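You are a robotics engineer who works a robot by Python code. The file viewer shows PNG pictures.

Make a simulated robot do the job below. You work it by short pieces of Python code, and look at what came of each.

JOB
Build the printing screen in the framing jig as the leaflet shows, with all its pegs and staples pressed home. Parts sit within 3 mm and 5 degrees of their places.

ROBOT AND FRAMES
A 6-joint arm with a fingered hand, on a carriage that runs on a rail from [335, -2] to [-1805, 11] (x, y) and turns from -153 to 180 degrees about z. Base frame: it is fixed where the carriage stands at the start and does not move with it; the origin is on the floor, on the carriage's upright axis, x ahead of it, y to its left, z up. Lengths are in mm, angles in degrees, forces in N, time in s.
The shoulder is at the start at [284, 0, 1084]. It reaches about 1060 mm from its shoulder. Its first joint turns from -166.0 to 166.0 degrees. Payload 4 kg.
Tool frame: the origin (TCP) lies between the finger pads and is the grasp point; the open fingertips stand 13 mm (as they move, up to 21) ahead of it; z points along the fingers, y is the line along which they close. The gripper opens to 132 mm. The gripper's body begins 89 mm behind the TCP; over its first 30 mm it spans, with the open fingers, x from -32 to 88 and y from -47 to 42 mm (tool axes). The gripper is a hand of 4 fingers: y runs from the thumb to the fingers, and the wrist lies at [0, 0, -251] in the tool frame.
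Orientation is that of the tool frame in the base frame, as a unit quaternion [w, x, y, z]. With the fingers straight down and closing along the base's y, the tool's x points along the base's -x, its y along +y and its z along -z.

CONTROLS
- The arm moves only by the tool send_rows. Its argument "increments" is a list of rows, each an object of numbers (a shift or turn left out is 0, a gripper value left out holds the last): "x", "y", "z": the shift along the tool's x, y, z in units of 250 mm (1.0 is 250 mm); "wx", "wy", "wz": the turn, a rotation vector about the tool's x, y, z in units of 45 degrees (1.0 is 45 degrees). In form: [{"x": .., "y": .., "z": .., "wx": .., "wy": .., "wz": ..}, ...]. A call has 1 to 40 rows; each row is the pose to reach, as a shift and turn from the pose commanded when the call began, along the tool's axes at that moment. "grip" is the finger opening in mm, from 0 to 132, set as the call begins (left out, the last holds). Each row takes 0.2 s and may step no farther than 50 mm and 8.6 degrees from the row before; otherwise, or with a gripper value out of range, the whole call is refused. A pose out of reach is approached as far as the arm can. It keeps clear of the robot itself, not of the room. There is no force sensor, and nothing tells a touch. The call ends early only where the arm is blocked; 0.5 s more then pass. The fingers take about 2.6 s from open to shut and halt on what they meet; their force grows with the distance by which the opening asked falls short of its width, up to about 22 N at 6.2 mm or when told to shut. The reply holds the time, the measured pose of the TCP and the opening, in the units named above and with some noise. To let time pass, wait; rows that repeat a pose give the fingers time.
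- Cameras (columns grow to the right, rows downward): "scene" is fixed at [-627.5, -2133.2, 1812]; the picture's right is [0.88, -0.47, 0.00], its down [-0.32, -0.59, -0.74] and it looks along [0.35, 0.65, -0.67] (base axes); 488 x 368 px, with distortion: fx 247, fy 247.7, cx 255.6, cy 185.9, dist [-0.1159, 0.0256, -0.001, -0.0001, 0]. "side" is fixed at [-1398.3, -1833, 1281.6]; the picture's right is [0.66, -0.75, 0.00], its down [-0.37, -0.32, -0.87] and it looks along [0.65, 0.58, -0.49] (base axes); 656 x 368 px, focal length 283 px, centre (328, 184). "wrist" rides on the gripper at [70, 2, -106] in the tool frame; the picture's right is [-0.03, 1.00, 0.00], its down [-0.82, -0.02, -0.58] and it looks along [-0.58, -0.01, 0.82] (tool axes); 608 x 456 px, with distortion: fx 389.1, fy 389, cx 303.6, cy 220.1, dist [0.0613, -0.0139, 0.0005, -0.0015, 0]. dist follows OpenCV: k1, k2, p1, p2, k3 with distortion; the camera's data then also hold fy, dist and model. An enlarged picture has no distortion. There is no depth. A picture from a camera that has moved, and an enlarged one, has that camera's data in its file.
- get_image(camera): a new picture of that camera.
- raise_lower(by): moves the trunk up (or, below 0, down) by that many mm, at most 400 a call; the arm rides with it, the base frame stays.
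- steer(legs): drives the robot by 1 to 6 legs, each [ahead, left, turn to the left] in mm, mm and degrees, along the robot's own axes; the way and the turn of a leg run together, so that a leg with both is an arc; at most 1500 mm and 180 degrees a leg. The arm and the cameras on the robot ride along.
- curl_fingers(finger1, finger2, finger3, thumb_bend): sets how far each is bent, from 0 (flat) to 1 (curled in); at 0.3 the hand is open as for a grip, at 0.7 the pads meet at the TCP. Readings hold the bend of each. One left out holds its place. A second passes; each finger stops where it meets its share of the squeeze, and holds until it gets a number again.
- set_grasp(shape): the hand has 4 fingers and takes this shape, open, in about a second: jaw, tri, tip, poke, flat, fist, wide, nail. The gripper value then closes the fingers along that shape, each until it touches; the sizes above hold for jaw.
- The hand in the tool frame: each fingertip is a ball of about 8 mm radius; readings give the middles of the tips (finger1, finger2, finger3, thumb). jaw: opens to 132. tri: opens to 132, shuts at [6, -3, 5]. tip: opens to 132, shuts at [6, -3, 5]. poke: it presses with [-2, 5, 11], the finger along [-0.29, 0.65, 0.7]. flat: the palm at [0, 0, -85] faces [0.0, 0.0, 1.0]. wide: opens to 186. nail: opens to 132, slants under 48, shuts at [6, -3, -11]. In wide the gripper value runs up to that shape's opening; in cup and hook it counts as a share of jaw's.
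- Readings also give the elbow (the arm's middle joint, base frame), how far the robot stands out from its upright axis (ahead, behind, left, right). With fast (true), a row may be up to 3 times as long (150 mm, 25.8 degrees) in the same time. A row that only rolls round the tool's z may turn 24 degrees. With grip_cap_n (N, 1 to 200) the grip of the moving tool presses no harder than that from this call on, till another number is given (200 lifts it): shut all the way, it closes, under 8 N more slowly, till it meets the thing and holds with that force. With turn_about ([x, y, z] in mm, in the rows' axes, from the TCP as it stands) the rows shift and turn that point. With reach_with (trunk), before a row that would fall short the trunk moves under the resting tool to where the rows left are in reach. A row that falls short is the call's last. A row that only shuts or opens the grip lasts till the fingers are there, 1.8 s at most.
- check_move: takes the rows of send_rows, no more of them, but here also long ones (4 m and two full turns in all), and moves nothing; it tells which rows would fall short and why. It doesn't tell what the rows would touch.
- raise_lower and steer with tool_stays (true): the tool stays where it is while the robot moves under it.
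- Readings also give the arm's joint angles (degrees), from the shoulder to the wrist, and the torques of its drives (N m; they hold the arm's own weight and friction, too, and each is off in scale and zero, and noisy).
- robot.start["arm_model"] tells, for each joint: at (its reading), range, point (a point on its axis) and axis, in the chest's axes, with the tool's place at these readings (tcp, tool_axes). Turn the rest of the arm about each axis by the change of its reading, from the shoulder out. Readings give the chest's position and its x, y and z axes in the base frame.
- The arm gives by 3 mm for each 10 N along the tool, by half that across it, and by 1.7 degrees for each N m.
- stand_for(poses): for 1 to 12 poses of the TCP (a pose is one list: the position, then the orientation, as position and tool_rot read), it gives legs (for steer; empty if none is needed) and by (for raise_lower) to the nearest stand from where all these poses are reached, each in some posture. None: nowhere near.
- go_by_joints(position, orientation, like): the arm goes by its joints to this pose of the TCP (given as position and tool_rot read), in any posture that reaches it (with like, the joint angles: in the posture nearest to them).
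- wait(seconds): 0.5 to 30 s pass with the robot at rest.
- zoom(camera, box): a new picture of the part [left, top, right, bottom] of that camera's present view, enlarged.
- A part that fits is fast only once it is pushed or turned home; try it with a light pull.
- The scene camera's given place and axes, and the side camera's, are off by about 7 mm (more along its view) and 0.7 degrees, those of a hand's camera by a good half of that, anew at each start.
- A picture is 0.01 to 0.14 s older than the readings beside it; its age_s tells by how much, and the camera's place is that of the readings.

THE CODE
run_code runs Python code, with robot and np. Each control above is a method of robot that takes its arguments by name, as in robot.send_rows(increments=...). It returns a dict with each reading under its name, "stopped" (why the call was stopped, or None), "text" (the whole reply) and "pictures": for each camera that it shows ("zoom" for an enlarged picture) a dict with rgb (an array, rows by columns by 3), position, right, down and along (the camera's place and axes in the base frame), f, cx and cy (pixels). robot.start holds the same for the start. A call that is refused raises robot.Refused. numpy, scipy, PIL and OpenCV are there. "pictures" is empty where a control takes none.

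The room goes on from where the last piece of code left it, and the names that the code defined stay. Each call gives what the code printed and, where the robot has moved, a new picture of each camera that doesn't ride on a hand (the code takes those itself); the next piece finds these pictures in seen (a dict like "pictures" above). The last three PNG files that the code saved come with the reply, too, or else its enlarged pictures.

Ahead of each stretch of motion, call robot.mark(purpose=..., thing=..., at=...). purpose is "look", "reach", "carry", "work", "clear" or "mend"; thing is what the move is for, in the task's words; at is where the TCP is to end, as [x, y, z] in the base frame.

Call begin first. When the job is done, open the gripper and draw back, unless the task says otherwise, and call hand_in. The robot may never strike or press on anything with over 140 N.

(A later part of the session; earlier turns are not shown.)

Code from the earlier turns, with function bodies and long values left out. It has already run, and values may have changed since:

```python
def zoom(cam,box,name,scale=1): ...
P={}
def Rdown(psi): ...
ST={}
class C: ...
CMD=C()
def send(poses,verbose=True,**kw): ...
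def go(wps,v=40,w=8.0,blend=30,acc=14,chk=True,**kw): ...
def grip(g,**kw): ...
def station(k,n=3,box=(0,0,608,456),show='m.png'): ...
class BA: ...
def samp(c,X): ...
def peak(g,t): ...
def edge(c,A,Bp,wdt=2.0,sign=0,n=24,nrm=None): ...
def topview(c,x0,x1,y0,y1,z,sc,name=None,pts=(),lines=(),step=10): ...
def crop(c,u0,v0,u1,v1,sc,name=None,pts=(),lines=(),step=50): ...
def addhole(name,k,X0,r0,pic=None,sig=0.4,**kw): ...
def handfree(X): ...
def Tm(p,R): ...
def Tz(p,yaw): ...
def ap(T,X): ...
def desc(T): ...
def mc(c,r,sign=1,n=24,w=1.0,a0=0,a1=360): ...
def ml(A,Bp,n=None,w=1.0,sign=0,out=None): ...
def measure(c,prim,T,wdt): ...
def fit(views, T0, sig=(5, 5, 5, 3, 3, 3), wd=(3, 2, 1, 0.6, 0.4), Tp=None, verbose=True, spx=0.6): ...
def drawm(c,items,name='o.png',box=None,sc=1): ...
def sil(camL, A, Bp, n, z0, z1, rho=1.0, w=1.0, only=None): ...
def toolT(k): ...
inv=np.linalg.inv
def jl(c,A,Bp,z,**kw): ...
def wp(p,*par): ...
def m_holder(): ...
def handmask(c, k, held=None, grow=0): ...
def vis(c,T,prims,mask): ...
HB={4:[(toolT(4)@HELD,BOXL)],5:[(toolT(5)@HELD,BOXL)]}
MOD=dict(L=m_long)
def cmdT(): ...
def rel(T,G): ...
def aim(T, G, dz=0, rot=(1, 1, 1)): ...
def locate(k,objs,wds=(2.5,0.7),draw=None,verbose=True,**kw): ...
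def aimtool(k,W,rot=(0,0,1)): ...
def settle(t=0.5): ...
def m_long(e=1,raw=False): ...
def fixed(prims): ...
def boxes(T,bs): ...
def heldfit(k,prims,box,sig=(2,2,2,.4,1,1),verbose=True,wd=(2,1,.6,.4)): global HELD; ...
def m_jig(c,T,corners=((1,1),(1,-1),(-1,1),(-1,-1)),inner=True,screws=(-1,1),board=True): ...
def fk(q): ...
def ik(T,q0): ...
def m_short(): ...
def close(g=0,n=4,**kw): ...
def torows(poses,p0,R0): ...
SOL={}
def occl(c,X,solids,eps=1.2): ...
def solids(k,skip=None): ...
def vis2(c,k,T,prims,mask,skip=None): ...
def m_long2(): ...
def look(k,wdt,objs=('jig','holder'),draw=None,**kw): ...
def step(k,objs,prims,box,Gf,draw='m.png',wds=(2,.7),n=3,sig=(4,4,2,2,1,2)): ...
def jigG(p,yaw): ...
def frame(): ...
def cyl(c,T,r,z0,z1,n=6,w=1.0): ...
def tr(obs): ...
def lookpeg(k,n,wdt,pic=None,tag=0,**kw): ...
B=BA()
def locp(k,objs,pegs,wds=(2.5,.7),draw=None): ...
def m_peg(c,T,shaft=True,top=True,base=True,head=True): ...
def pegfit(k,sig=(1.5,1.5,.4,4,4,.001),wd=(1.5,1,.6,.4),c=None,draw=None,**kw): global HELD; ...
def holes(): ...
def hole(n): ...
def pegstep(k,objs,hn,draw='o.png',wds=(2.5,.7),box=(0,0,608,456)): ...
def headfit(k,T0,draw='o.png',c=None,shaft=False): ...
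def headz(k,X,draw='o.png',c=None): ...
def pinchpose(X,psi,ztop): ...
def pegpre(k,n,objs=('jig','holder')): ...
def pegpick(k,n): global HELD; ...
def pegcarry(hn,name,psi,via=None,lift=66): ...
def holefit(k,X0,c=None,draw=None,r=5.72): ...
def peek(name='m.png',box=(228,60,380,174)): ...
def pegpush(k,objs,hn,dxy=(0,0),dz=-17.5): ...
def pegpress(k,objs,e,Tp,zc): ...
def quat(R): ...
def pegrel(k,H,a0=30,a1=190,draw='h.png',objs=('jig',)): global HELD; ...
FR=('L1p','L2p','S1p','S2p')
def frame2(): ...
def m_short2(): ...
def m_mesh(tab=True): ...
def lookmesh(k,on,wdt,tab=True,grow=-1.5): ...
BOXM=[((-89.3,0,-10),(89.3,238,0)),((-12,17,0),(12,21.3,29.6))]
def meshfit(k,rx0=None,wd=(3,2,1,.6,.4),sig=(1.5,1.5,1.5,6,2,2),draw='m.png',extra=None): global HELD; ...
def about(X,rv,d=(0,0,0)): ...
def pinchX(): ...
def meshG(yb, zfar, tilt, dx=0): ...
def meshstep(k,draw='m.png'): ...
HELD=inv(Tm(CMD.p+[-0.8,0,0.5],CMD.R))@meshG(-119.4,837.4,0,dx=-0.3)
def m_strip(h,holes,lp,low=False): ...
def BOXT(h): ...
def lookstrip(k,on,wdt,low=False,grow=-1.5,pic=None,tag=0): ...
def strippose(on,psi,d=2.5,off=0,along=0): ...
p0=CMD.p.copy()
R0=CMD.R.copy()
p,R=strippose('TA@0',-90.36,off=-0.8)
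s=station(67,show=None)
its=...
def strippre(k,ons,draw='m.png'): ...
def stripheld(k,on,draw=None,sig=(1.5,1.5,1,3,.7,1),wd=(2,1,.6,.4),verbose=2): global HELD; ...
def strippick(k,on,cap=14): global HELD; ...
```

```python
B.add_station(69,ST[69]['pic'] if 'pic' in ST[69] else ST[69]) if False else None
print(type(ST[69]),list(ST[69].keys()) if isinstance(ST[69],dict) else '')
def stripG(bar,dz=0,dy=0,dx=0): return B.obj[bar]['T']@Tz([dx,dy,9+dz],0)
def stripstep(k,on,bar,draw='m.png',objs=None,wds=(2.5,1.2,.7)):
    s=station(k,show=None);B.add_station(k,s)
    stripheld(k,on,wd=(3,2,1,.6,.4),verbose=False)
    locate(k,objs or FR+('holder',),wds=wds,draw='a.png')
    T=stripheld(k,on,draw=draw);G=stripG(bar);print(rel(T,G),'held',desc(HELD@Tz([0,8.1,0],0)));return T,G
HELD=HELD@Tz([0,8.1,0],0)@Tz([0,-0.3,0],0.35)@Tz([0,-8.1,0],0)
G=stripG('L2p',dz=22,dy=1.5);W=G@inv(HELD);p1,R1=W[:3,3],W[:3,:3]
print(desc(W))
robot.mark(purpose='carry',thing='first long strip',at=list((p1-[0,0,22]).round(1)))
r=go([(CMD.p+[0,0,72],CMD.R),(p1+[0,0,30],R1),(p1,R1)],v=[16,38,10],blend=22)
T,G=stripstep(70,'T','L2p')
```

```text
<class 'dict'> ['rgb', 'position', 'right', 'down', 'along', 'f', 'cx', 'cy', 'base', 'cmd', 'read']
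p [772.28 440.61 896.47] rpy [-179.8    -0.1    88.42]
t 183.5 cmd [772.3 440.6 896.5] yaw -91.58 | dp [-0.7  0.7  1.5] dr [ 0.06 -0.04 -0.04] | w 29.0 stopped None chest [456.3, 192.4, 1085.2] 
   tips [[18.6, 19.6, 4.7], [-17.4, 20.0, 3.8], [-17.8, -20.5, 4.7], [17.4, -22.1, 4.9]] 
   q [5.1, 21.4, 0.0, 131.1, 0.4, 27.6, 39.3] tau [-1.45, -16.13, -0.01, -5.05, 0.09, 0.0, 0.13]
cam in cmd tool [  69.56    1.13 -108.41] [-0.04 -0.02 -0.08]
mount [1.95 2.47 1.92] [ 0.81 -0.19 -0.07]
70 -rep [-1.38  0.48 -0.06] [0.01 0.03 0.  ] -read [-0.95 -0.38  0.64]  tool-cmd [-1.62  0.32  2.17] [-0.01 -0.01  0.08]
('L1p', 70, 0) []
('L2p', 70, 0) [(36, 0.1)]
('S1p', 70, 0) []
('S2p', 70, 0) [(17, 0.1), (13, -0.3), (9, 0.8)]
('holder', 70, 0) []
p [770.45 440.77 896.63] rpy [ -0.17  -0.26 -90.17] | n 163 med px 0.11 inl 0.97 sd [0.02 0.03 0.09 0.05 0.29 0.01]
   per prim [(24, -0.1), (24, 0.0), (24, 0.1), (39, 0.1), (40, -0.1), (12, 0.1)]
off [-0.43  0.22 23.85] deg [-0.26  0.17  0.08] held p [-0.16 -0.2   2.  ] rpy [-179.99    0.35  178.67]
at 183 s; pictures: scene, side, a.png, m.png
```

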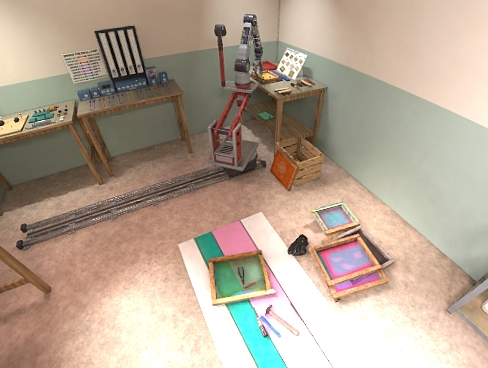

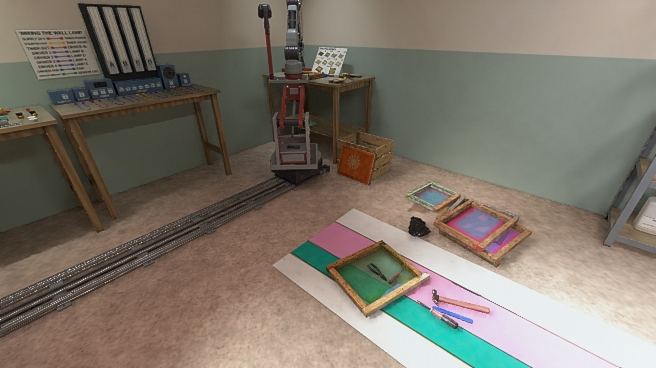

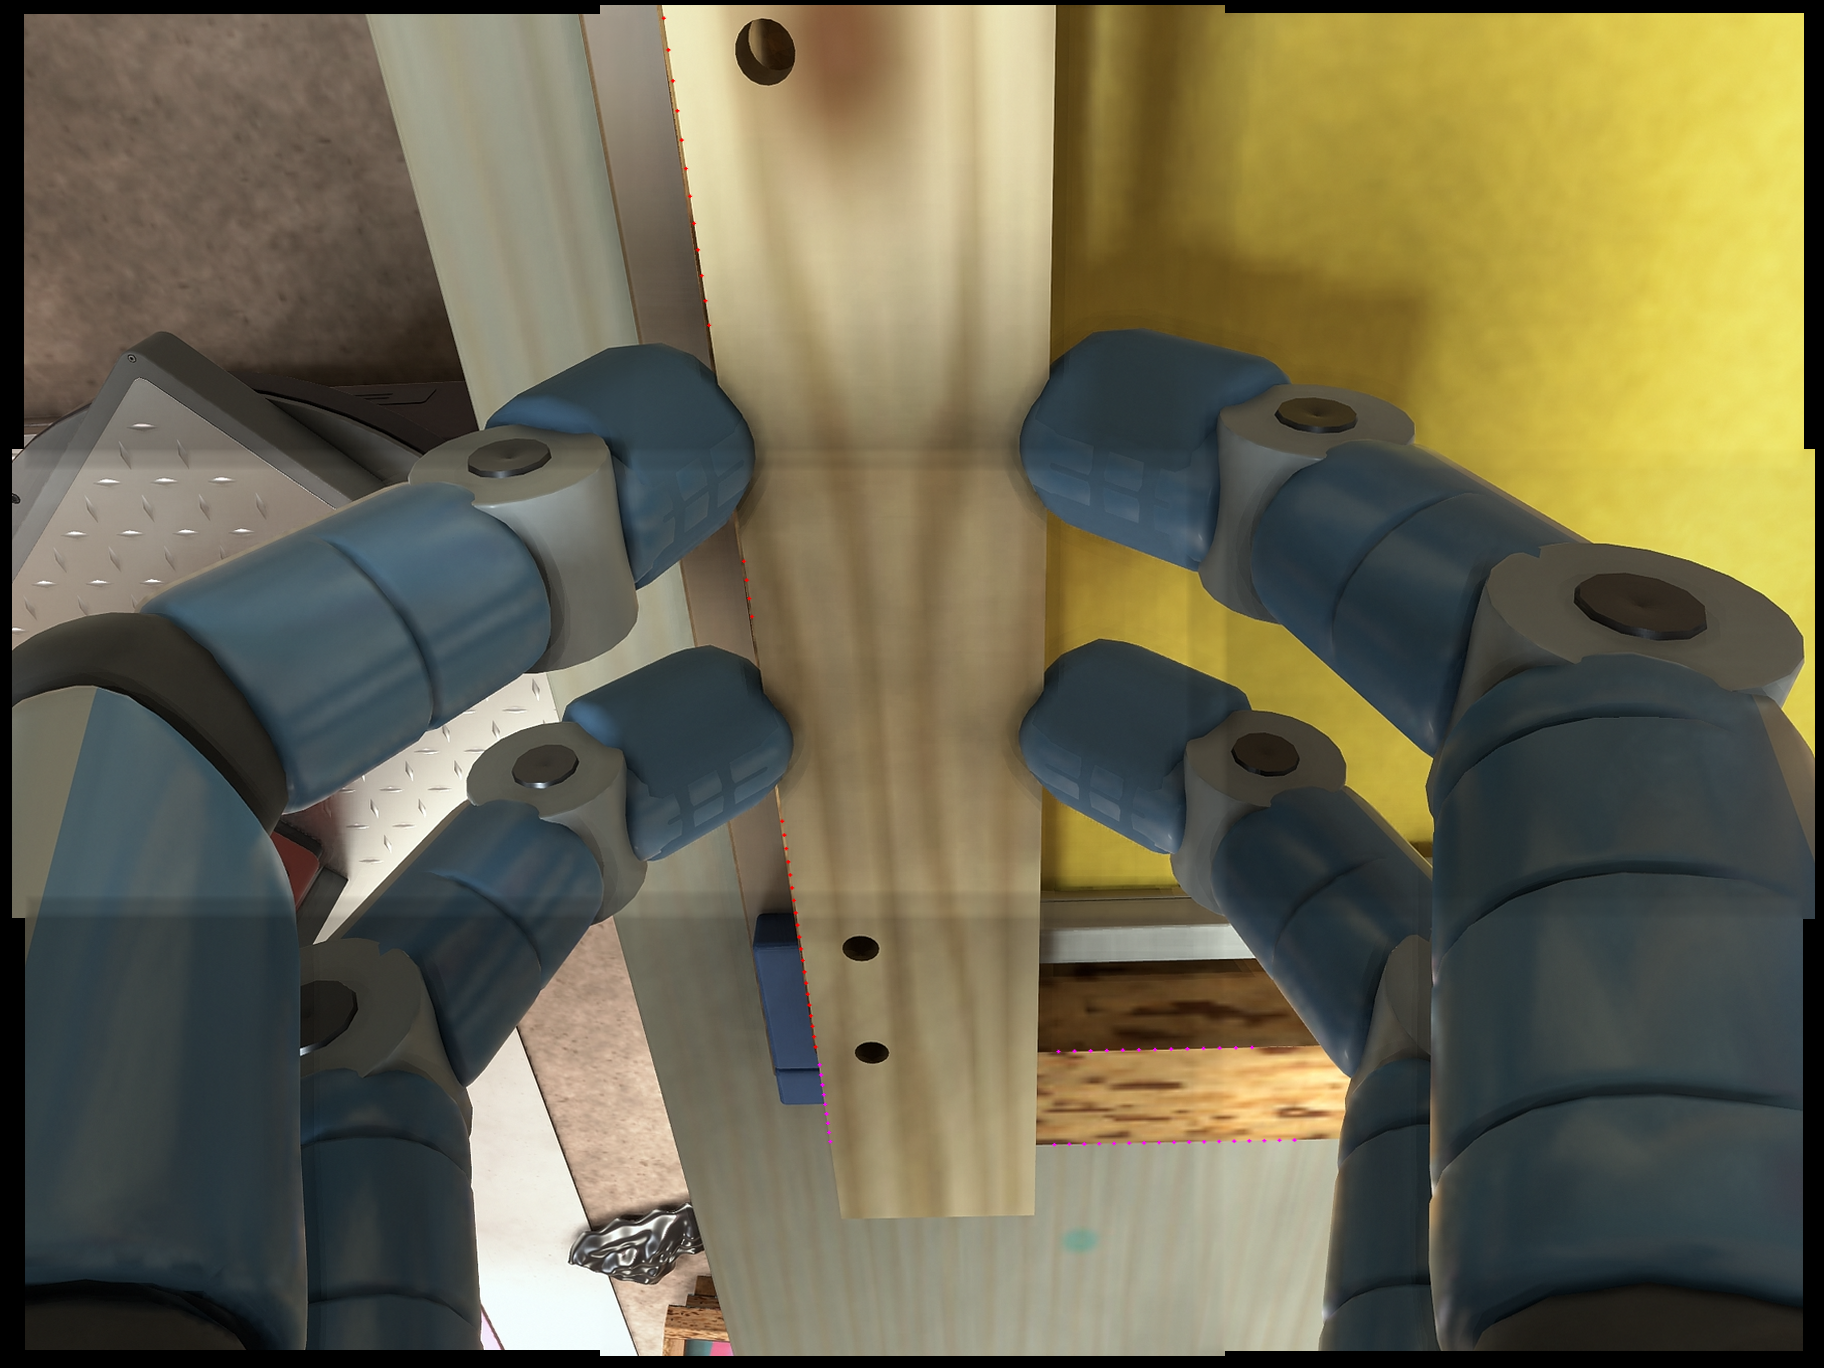

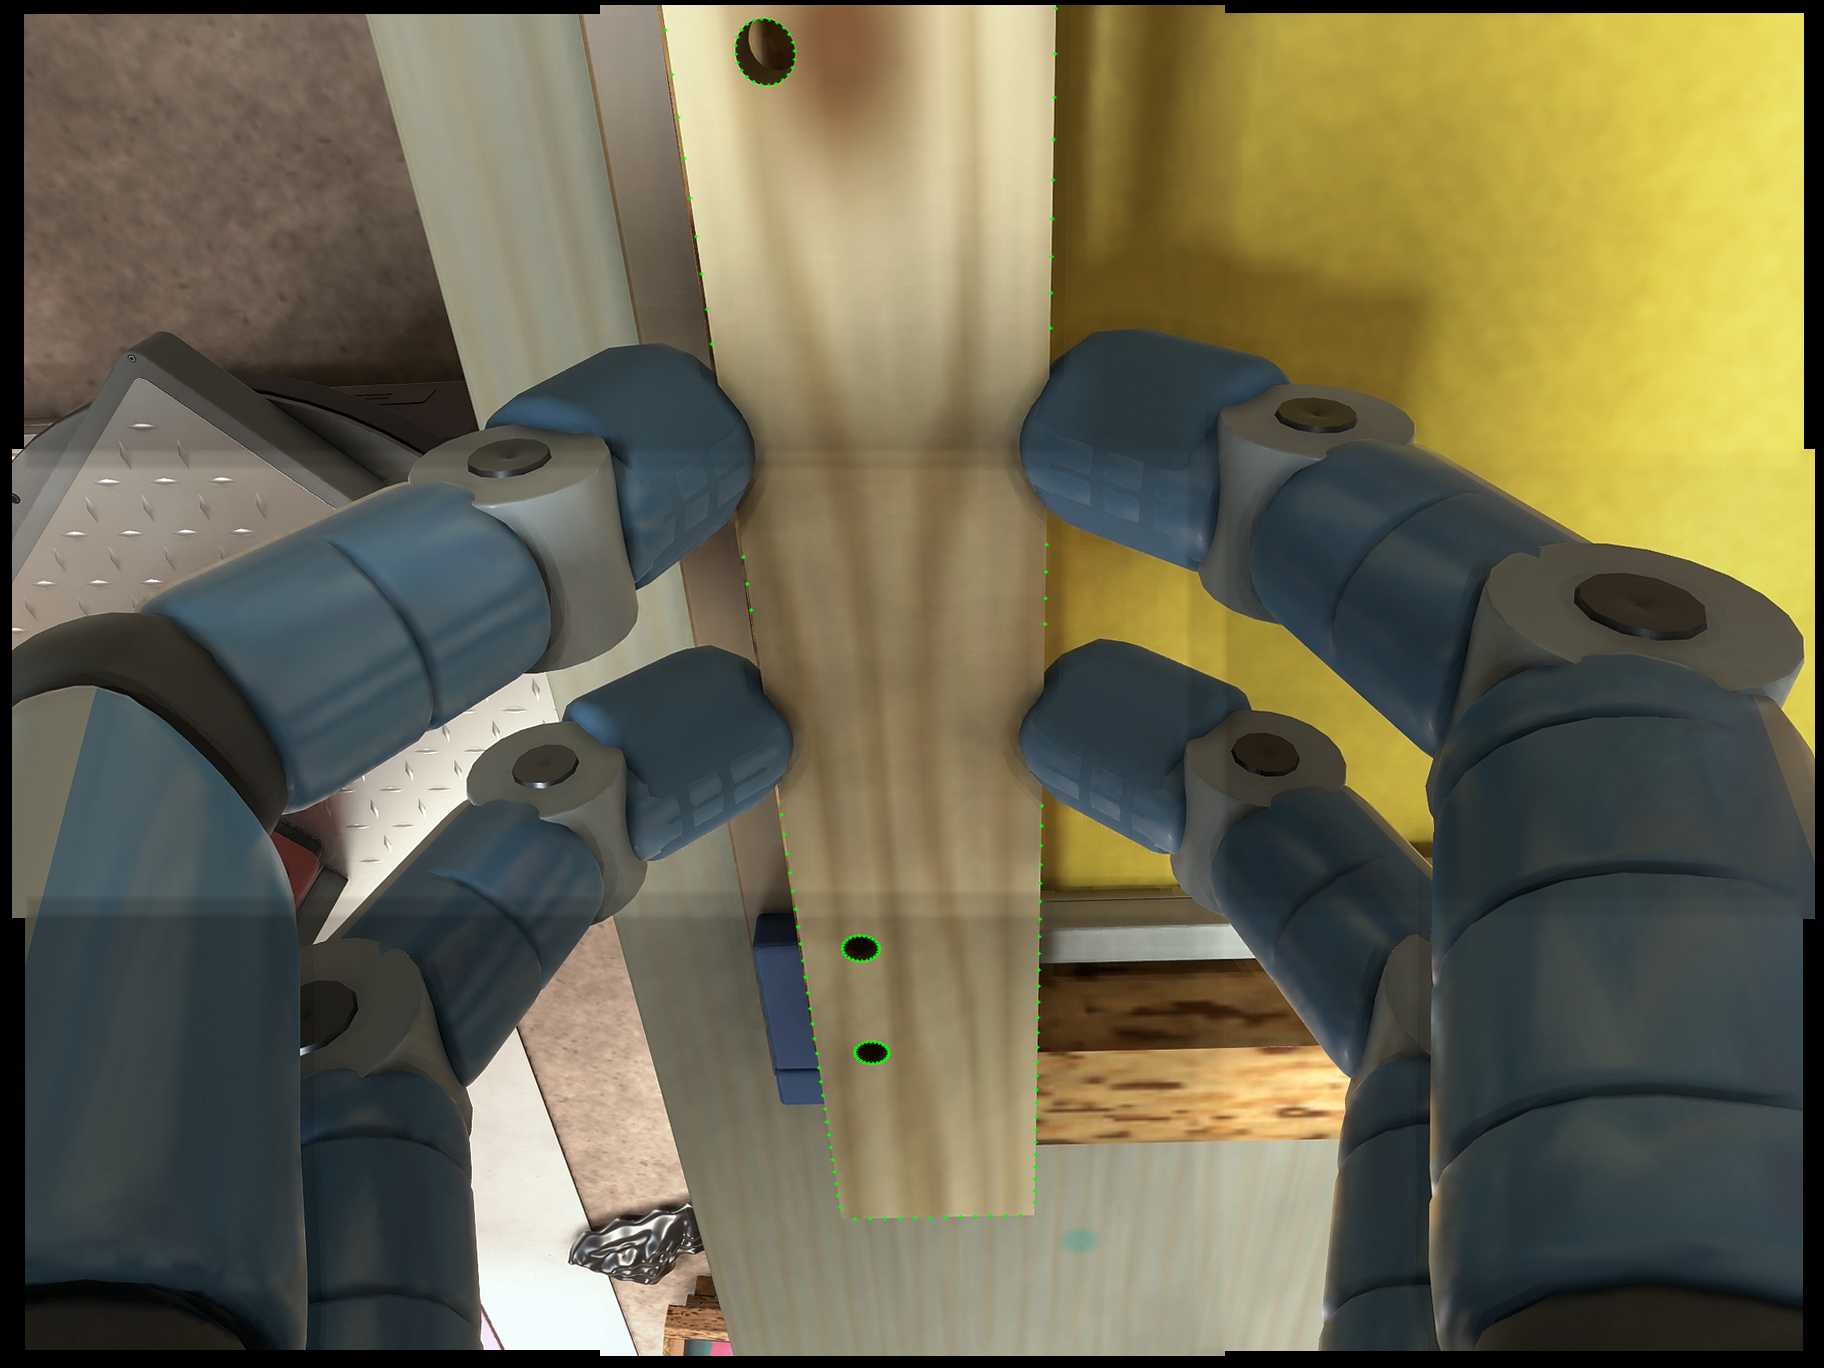

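```python
P['h70']=zoom('wrist',[205,0,307,76],'b.png',scale=2)
for tag in (0,):
    B.eo.pop(('L2p',70,0),None)
locate(70,('jig','S2p'),wds=(1.5,.7),draw=None)
T=stripheld(70,'T');print(rel(T,stripG('L2p')))
c=B.C(70,P['h70']);Tb=B.obj['L2p']['T']
drawm(c,[(Tb,[mc((-54,0,0),1.87),ml((-70,-15,0),(-20,-15,0),n=40)]),(T,[mc((-54,0,0),2.45),mc((-54,0,-9),2.45)])],'b.png',sc=2.5)
```

```text
mount [1.98 2.46 1.91] [ 0.81 -0.2  -0.07]
70 -rep [-0.92  0.52 -0.08] [-0.    0.02 -0.03] -read [-0.51 -0.35  0.62]  tool-cmd [-1.19  0.34  2.15] [-0.02 -0.02  0.05]
('L1p', 70, 0) []
('S1p', 70, 0) []
('S2p', 70, 0) [(18, 0.1), (14, -0.2)]
('holder', 70, 0) []
('jig', 70, 0) [(2, 0.4), (16, 0.1), (2, 0.3), (20, 0.3)]
p [770.9  440.81 896.62] rpy [ -0.18  -0.27 -90.2 ] | n 164 med px 0.11 inl 0.96 sd [0.02 0.03 0.09 0.05 0.29 0.01]
   per prim [(24, -0.1), (24, 0.0), (24, 0.1), (40, 0.1), (40, -0.1), (12, 0.1)]
off [ 0.24  0.2  23.71] deg [-0.27  0.18  0.06]
at 183 s; pictures: b.png
```

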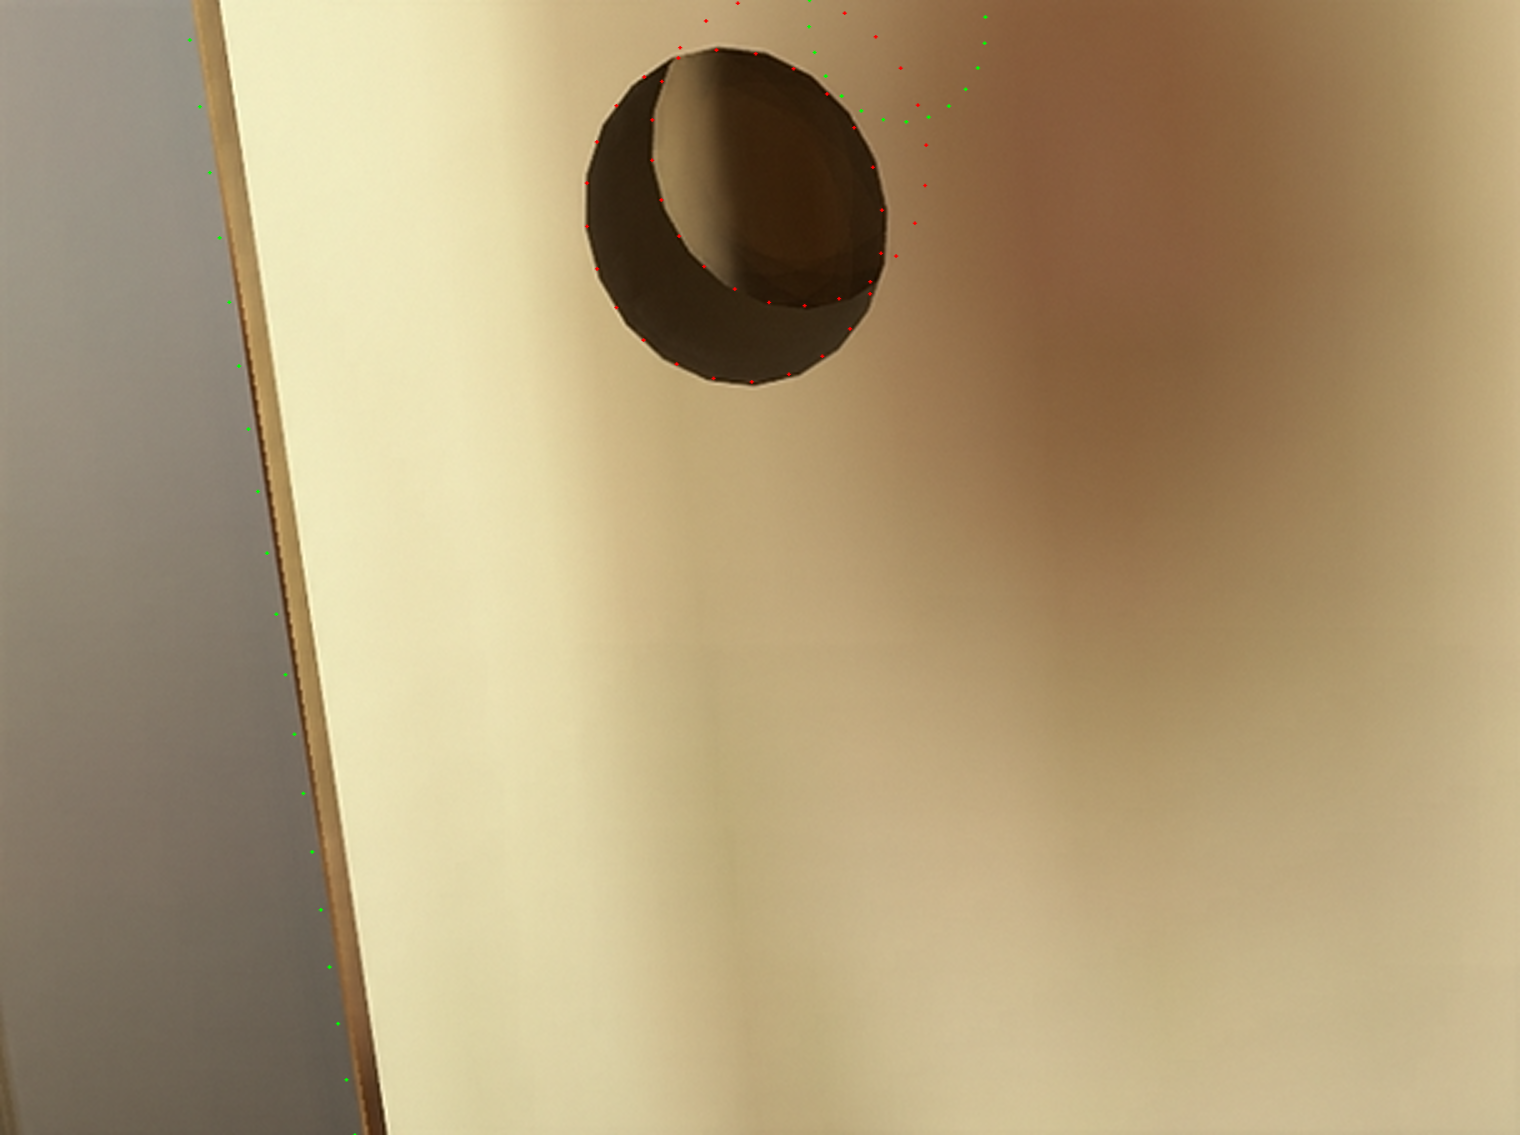

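```python
def stripstep(k,on,bar,draw='m.png',objs=None,wds=(2,1.,.6)):
    s=station(k,show=None);B.add_station(k,s)
    stripheld(k,on,wd=(3,2,1,.6,.4),verbose=False)
    locate(k,objs or FR+('holder',),wds=wds,draw=draw)
    T=stripheld(k,on);G=stripG(bar);print(rel(T,G),'held',desc(HELD@Tz([0,8.1,0],0)));return T,G
r=go([(CMD.p+[1.3,-0.45,-5.5],CMD.R)],v=3)
T,G=stripstep(71,'T','L2p',objs=('jig','S2p'))
P['h71']=zoom('wrist',[205,0,307,76],'b.png',scale=2)
c=B.C(71,P['h71']);Tb=B.obj['L2p']['T']
drawm(c,[(Tb,[mc((-54,0,0),1.87),ml((-70,-15,0),(-20,-15,0),n=40)]),(T,[mc((-54,0,0),2.45),mc((-54,0,-9),2.45)])],'b.png',sc=1.5)
```

```text
t 184.4 cmd [773.6 440.2 891. ] yaw -91.58 | dp [0.1 1.3 0.9] dr [-0.03 -0.12 -0.04] | w 29.0 stopped None chest [456.3, 192.4, 1085.1] 
   tips [[18.6, 19.6, 4.7], [-17.4, 20.0, 3.8], [-17.8, -20.5, 4.7], [17.4, -22.1, 4.9]] 
   q [5.3, 22.4, 0.0, 130.8, 0.5, 26.8, 39.1] tau [-0.37, -16.66, 0.1, -5.58, -0.09, 0.15, 0.0]
cam in cmd tool [  70.34    2.32 -107.71] [-0.05  0.09  0.12]
mount [1.96 2.46 1.91] [ 0.81 -0.2  -0.07]
71 -rep [-0.71  0.42 -0.05] [-0.    0.02  0.02] -read [-0.05 -0.15  0.43]  tool-cmd [0.07 1.19 1.36] [ 0.08 -0.03 -0.1 ]
('jig', 71, 0) [(2, 0.8), (16, -0.3), (21, 0.2)]
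('S2p', 71, 0) [(17, 0.2), (14, -0.4), (9, -0.3)]
p [773.45 441.21 890.32] rpy [ -0.16  -0.17 -90.35] | n 164 med px 0.09 inl 1.00 sd [0.02 0.03 0.09 0.05 0.28 0.01]
   per prim [(24, -0.1), (24, 0.0), (24, 0.1), (40, 0.1), (40, -0.1), (12, 0.1)]
off [ 2.77  0.66 17.42] deg [-0.17  0.16 -0.08] held p [-0.15 -0.19  2.01] rpy [-180.      0.36  178.67]
at 184 s; pictures: scene, side, m.png, b.png
```

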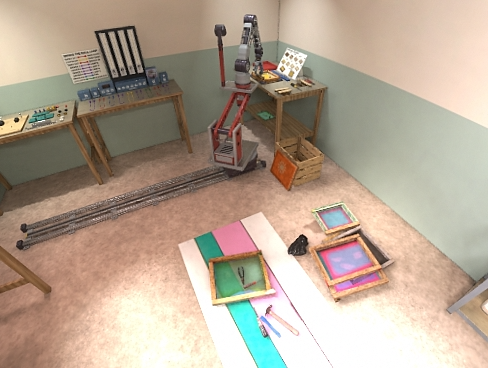

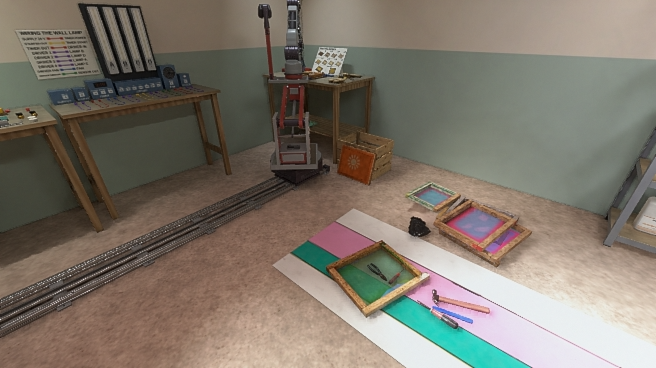

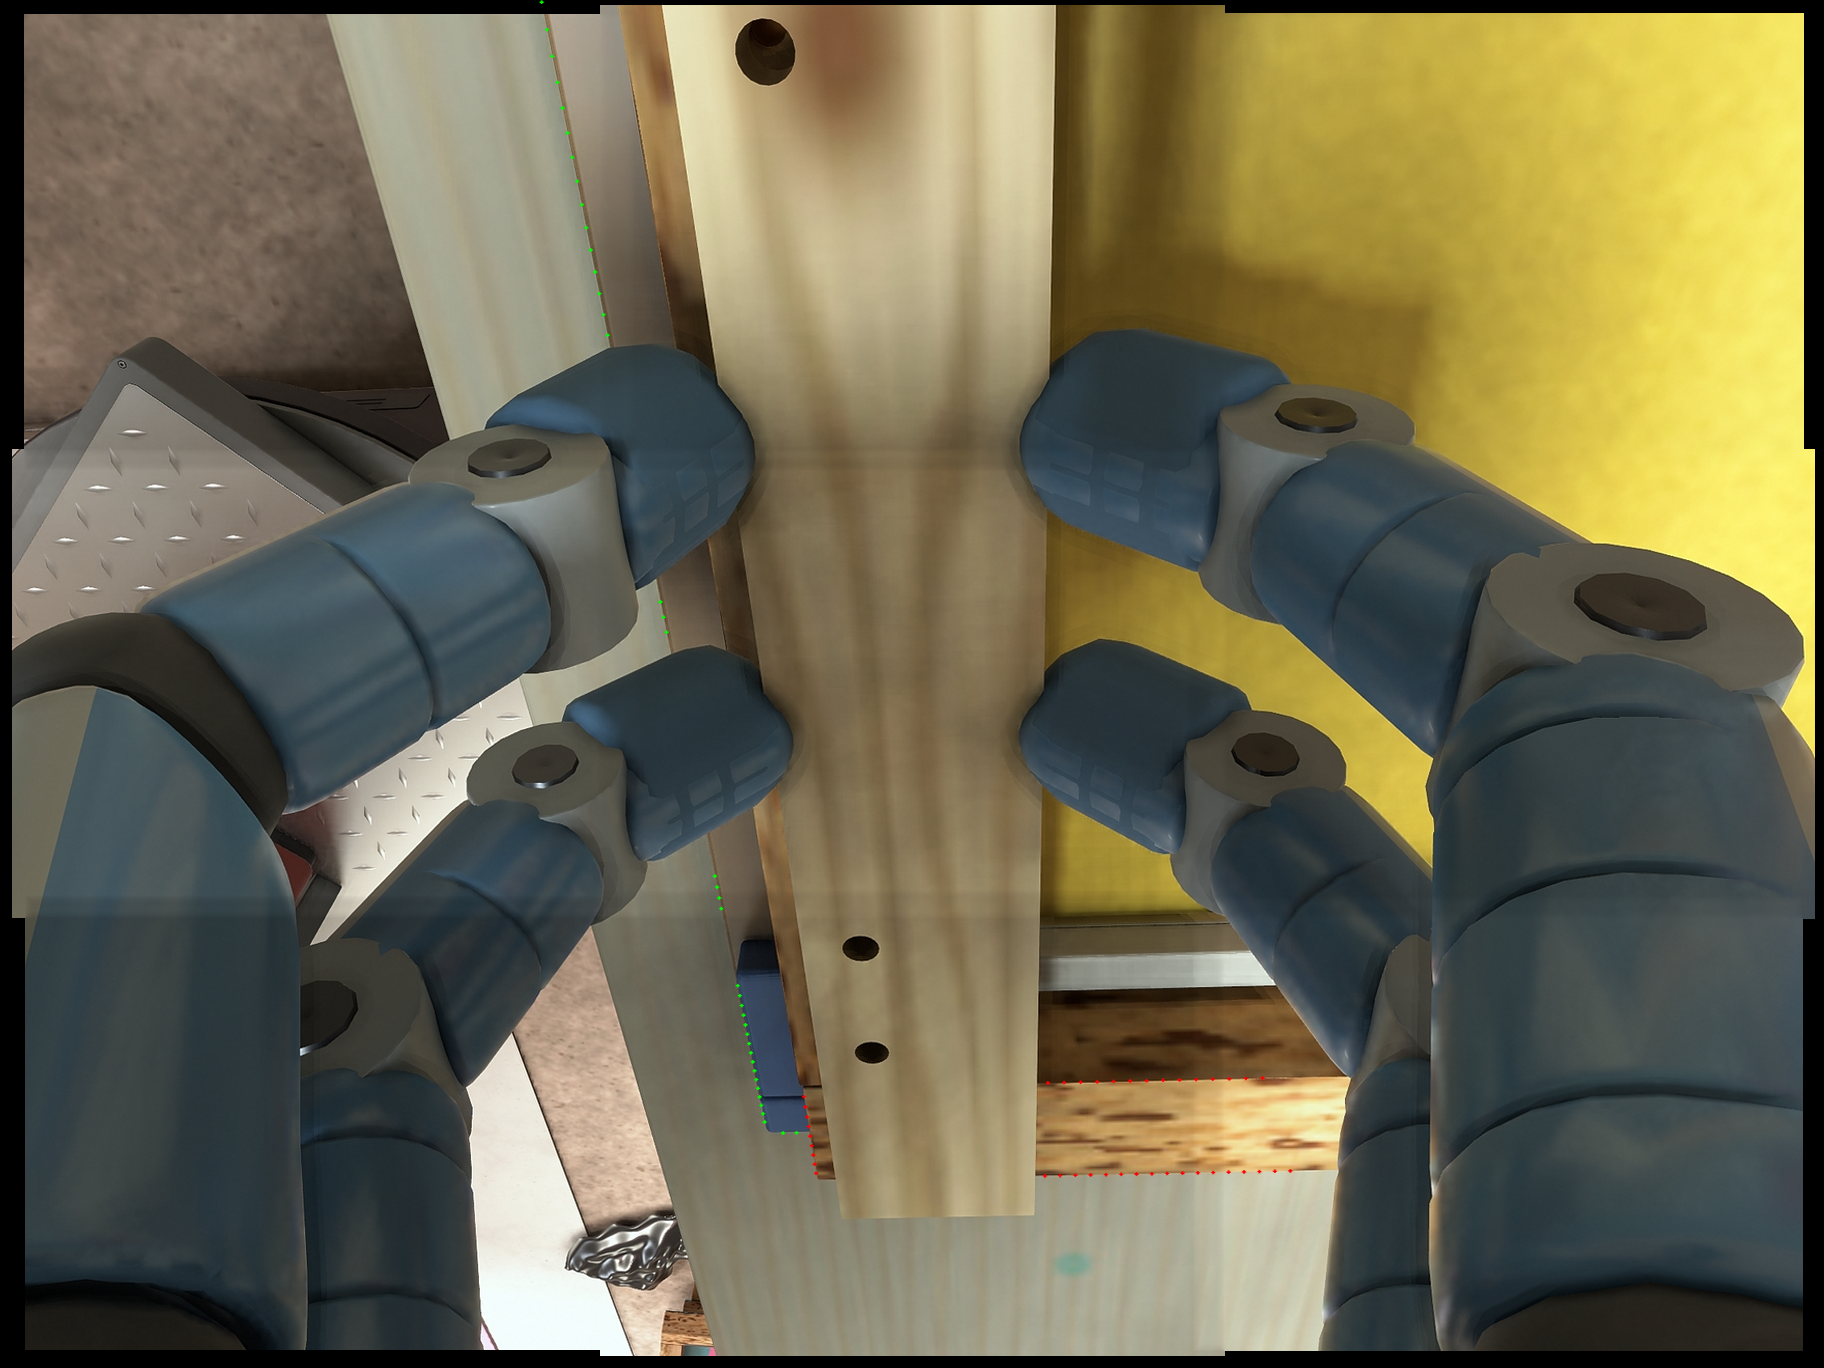

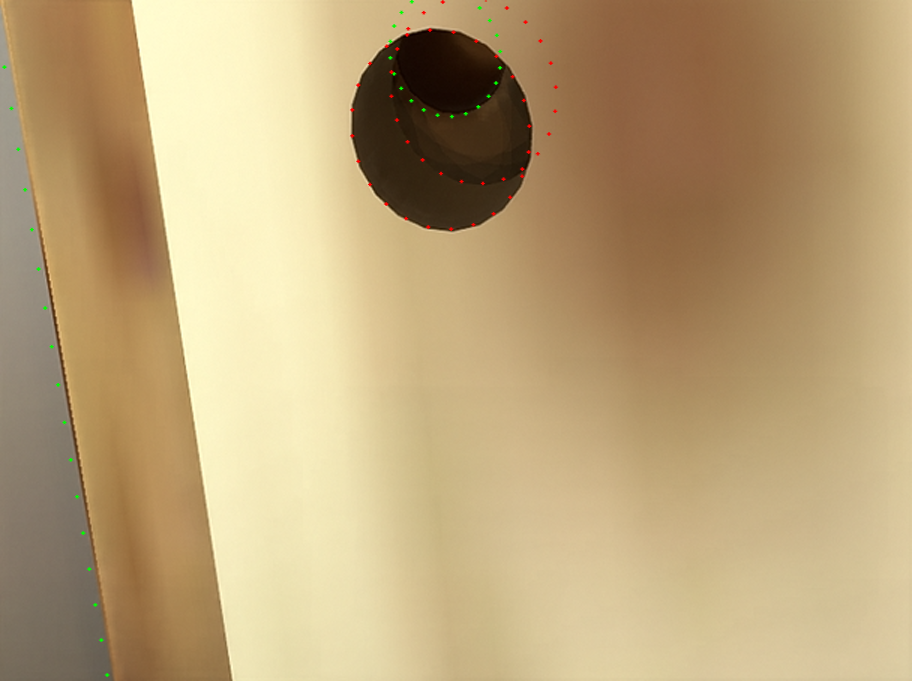

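```python
r=go([(CMD.p+[-0.9,-0.9,0],CMD.R),(CMD.p+[-1.0,-0.9,-7],CMD.R)],v=[1.3,3],blend=0.5)
T,G=stripstep(72,'T','L2p',objs=('jig','S2p','L2p'))
def holeview(k,T,bar,xs=(-54,),box=[205,0,307,76],sc=1.5):
    pz=zoom('wrist',box,'b.png',scale=1);c=B.C(k,pz);Tb=B.obj[bar]['T']
    drawm(c,[(Tb,[mc((x,0,0),1.87) for x in xs]+[ml((-70,-15,0),(70,-15,0),n=100)]),(T,[mc((x,0,z),2.45) for x in xs for z in (0,-9)])],'b.png',sc=sc)
holeview(72,T,'L2p')
```

```text
t 185.6 cmd [772.6 439.3 884. ] yaw -91.58 | dp [ 1.1  1.5 -0.1] dr [-0.03 -0.12 -0.04] | w 29.0 stopped None chest [456.3, 192.4, 1085.1] 
   tips [[18.6, 19.6, 4.7], [-17.4, 20.0, 3.8], [-17.8, -20.5, 4.7], [17.4, -22.1, 4.9]] 
   q [5.3, 23.4, 0.0, 131.2, 0.5, 25.6, 39.0] tau [-0.8, -16.8, 0.02, -4.77, -0.03, 0.01, 0.05]
cam in cmd tool [  70.91    1.41 -105.61] [0.07 0.03 0.09]
mount [1.96 2.47 1.92] [ 0.8  -0.2  -0.07]
72 -rep [ 0.85 -0.1   0.65] [-0.04 -0.03  0.03] -read [-0.47 -0.45  0.15]  tool-cmd [0.66 1.09 0.08] [-0.01  0.03 -0.06]
('jig', 72, 0) [(2, 0.6), (16, -0.0), (23, -0.3)]
('S2p', 72, 0) [(18, 0.2), (16, -0.2), (9, -0.0)]
('L2p', 72, 0) [(36, -0.0)]
p [773.03 440.2  882.04] rpy [ -0.24  -0.27 -90.31] | n 164 med px 0.08 inl 1.00 sd [0.02 0.03 0.09 0.05 0.28 0.01]
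   per prim [(24, -0.1), (24, 0.0), (24, 0.1), (40, 0.1), (40, -0.1), (12, 0.1)]
off [ 2.28 -0.37  9.2 ] deg [-0.26  0.24 -0.04] held p [-0.16 -0.19  2.01] rpy [179.99   0.36 178.67]
at 186 s; pictures: scene, side, m.png, b.png
```

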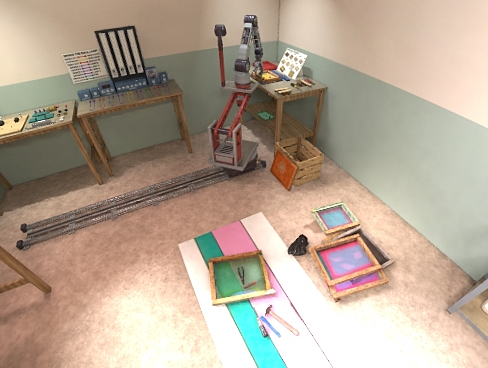

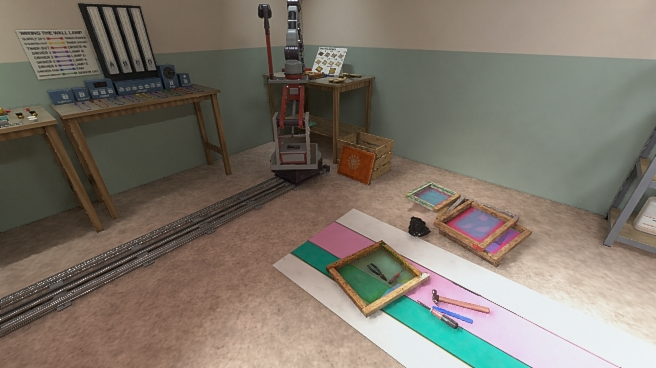

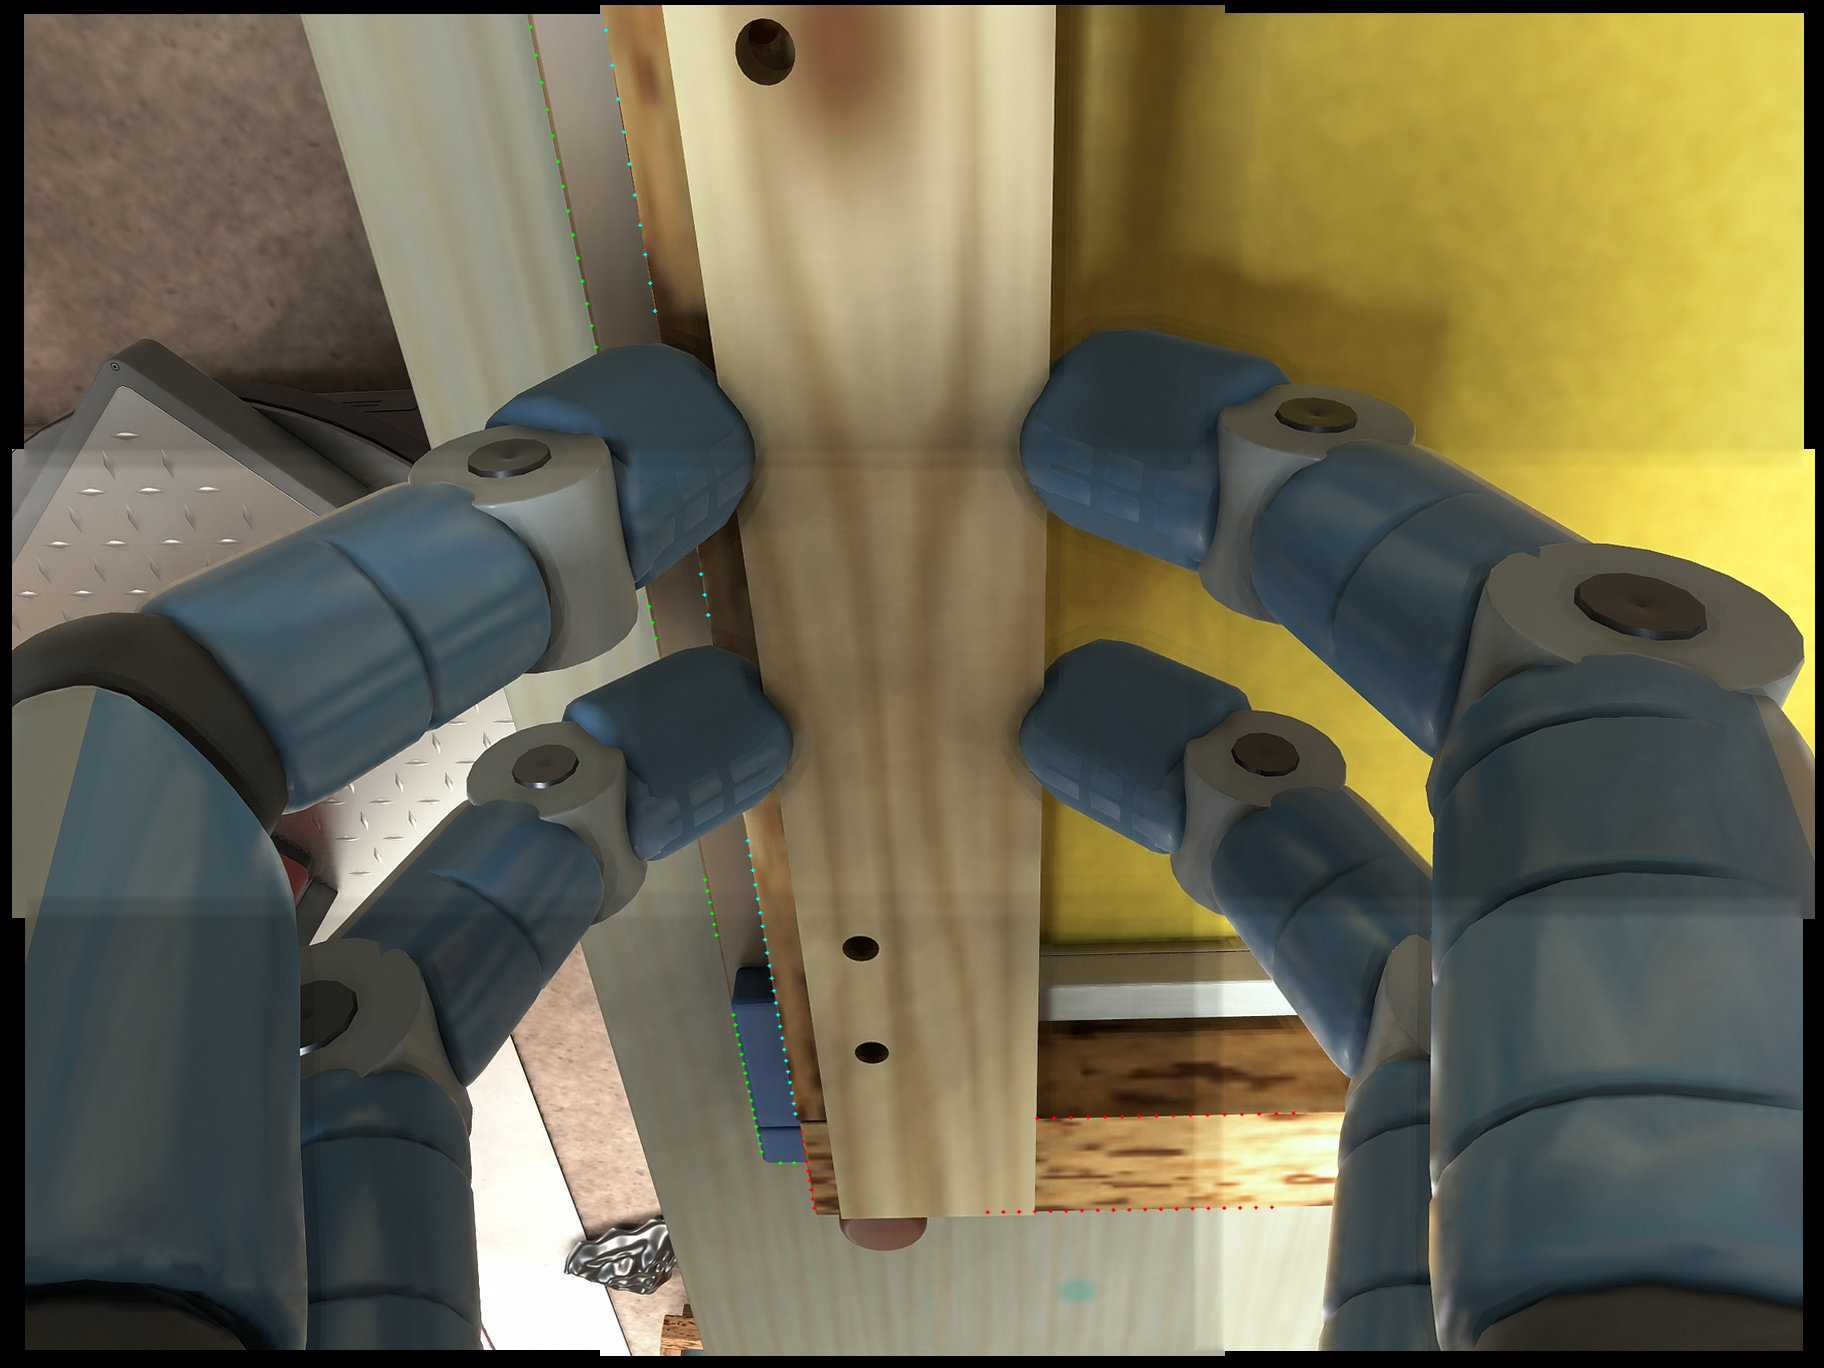

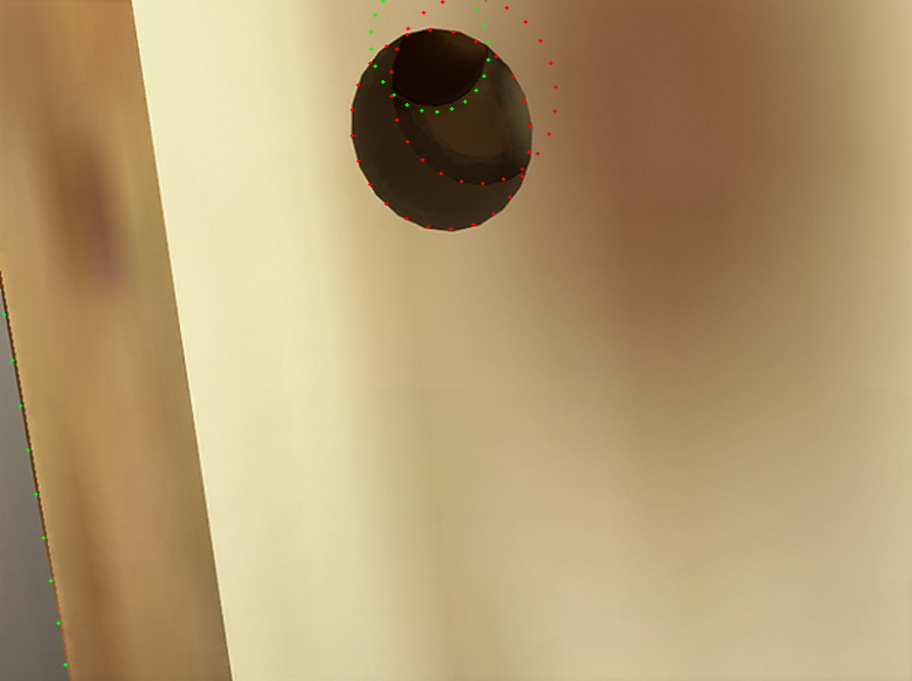

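```python
r=go([(CMD.p+[-2.3,0.4,-7],CMD.R)],v=3)
T,G=stripstep(73,'T','L2p',objs=('jig','S2p','L2p'))
holeview(73,T,'L2p')
```

```text
t 186.6 cmd [770.3 439.7 877. ] yaw -91.58 | dp [-1.1  1.3 -0.1] dr [-0.03 -0.12 -0.04] | w 29.0 stopped None chest [456.3, 192.4, 1085.2] 
   tips [[18.6, 19.6, 4.7], [-17.4, 20.0, 3.8], [-17.8, -20.5, 4.7], [17.4, -22.1, 4.9]] 
   q [5.1, 24.3, 0.0, 131.6, 0.5, 24.2, 39.2] tau [-0.6, -17.23, 0.09, -4.78, 0.0, 0.18, 0.05]
cam in cmd tool [  69.25    3.06 -104.92] [-0.01  0.02 -0.05]
mount [1.95 2.46 1.91] [ 0.8  -0.2  -0.07]
73 -rep [-1.06  0.97  0.29] [-0.02  0.02 -0.07] -read [ 1.51 -0.85 -0.93]  tool-cmd [ 0.43  0.5  -1.  ] [ 0.01  0.01 -0.02]
('jig', 73, 0) [(2, 0.5), (16, 0.2), (24, -0.5)]
('S2p', 73, 0) [(17, 0.1), (14, -0.4), (9, -0.1), (3, -0.7)]
('L2p', 73, 0) [(36, -0.1), (2, 0.3)]
p [770.51 440.   873.97] rpy [ -0.22  -0.31 -90.25] | n 163 med px 0.08 inl 0.98 sd [0.02 0.03 0.09 0.05 0.29 0.01]
   per prim [(24, -0.1), (24, 0.0), (24, 0.1), (39, 0.1), (40, -0.1), (12, 0.1)]
off [-0.24 -0.56  1.13] deg [-0.3   0.22  0.03] held p [-0.16 -0.19  1.99] rpy [179.99   0.42 178.66]
at 187 s; pictures: scene, side, m.png, b.png
```

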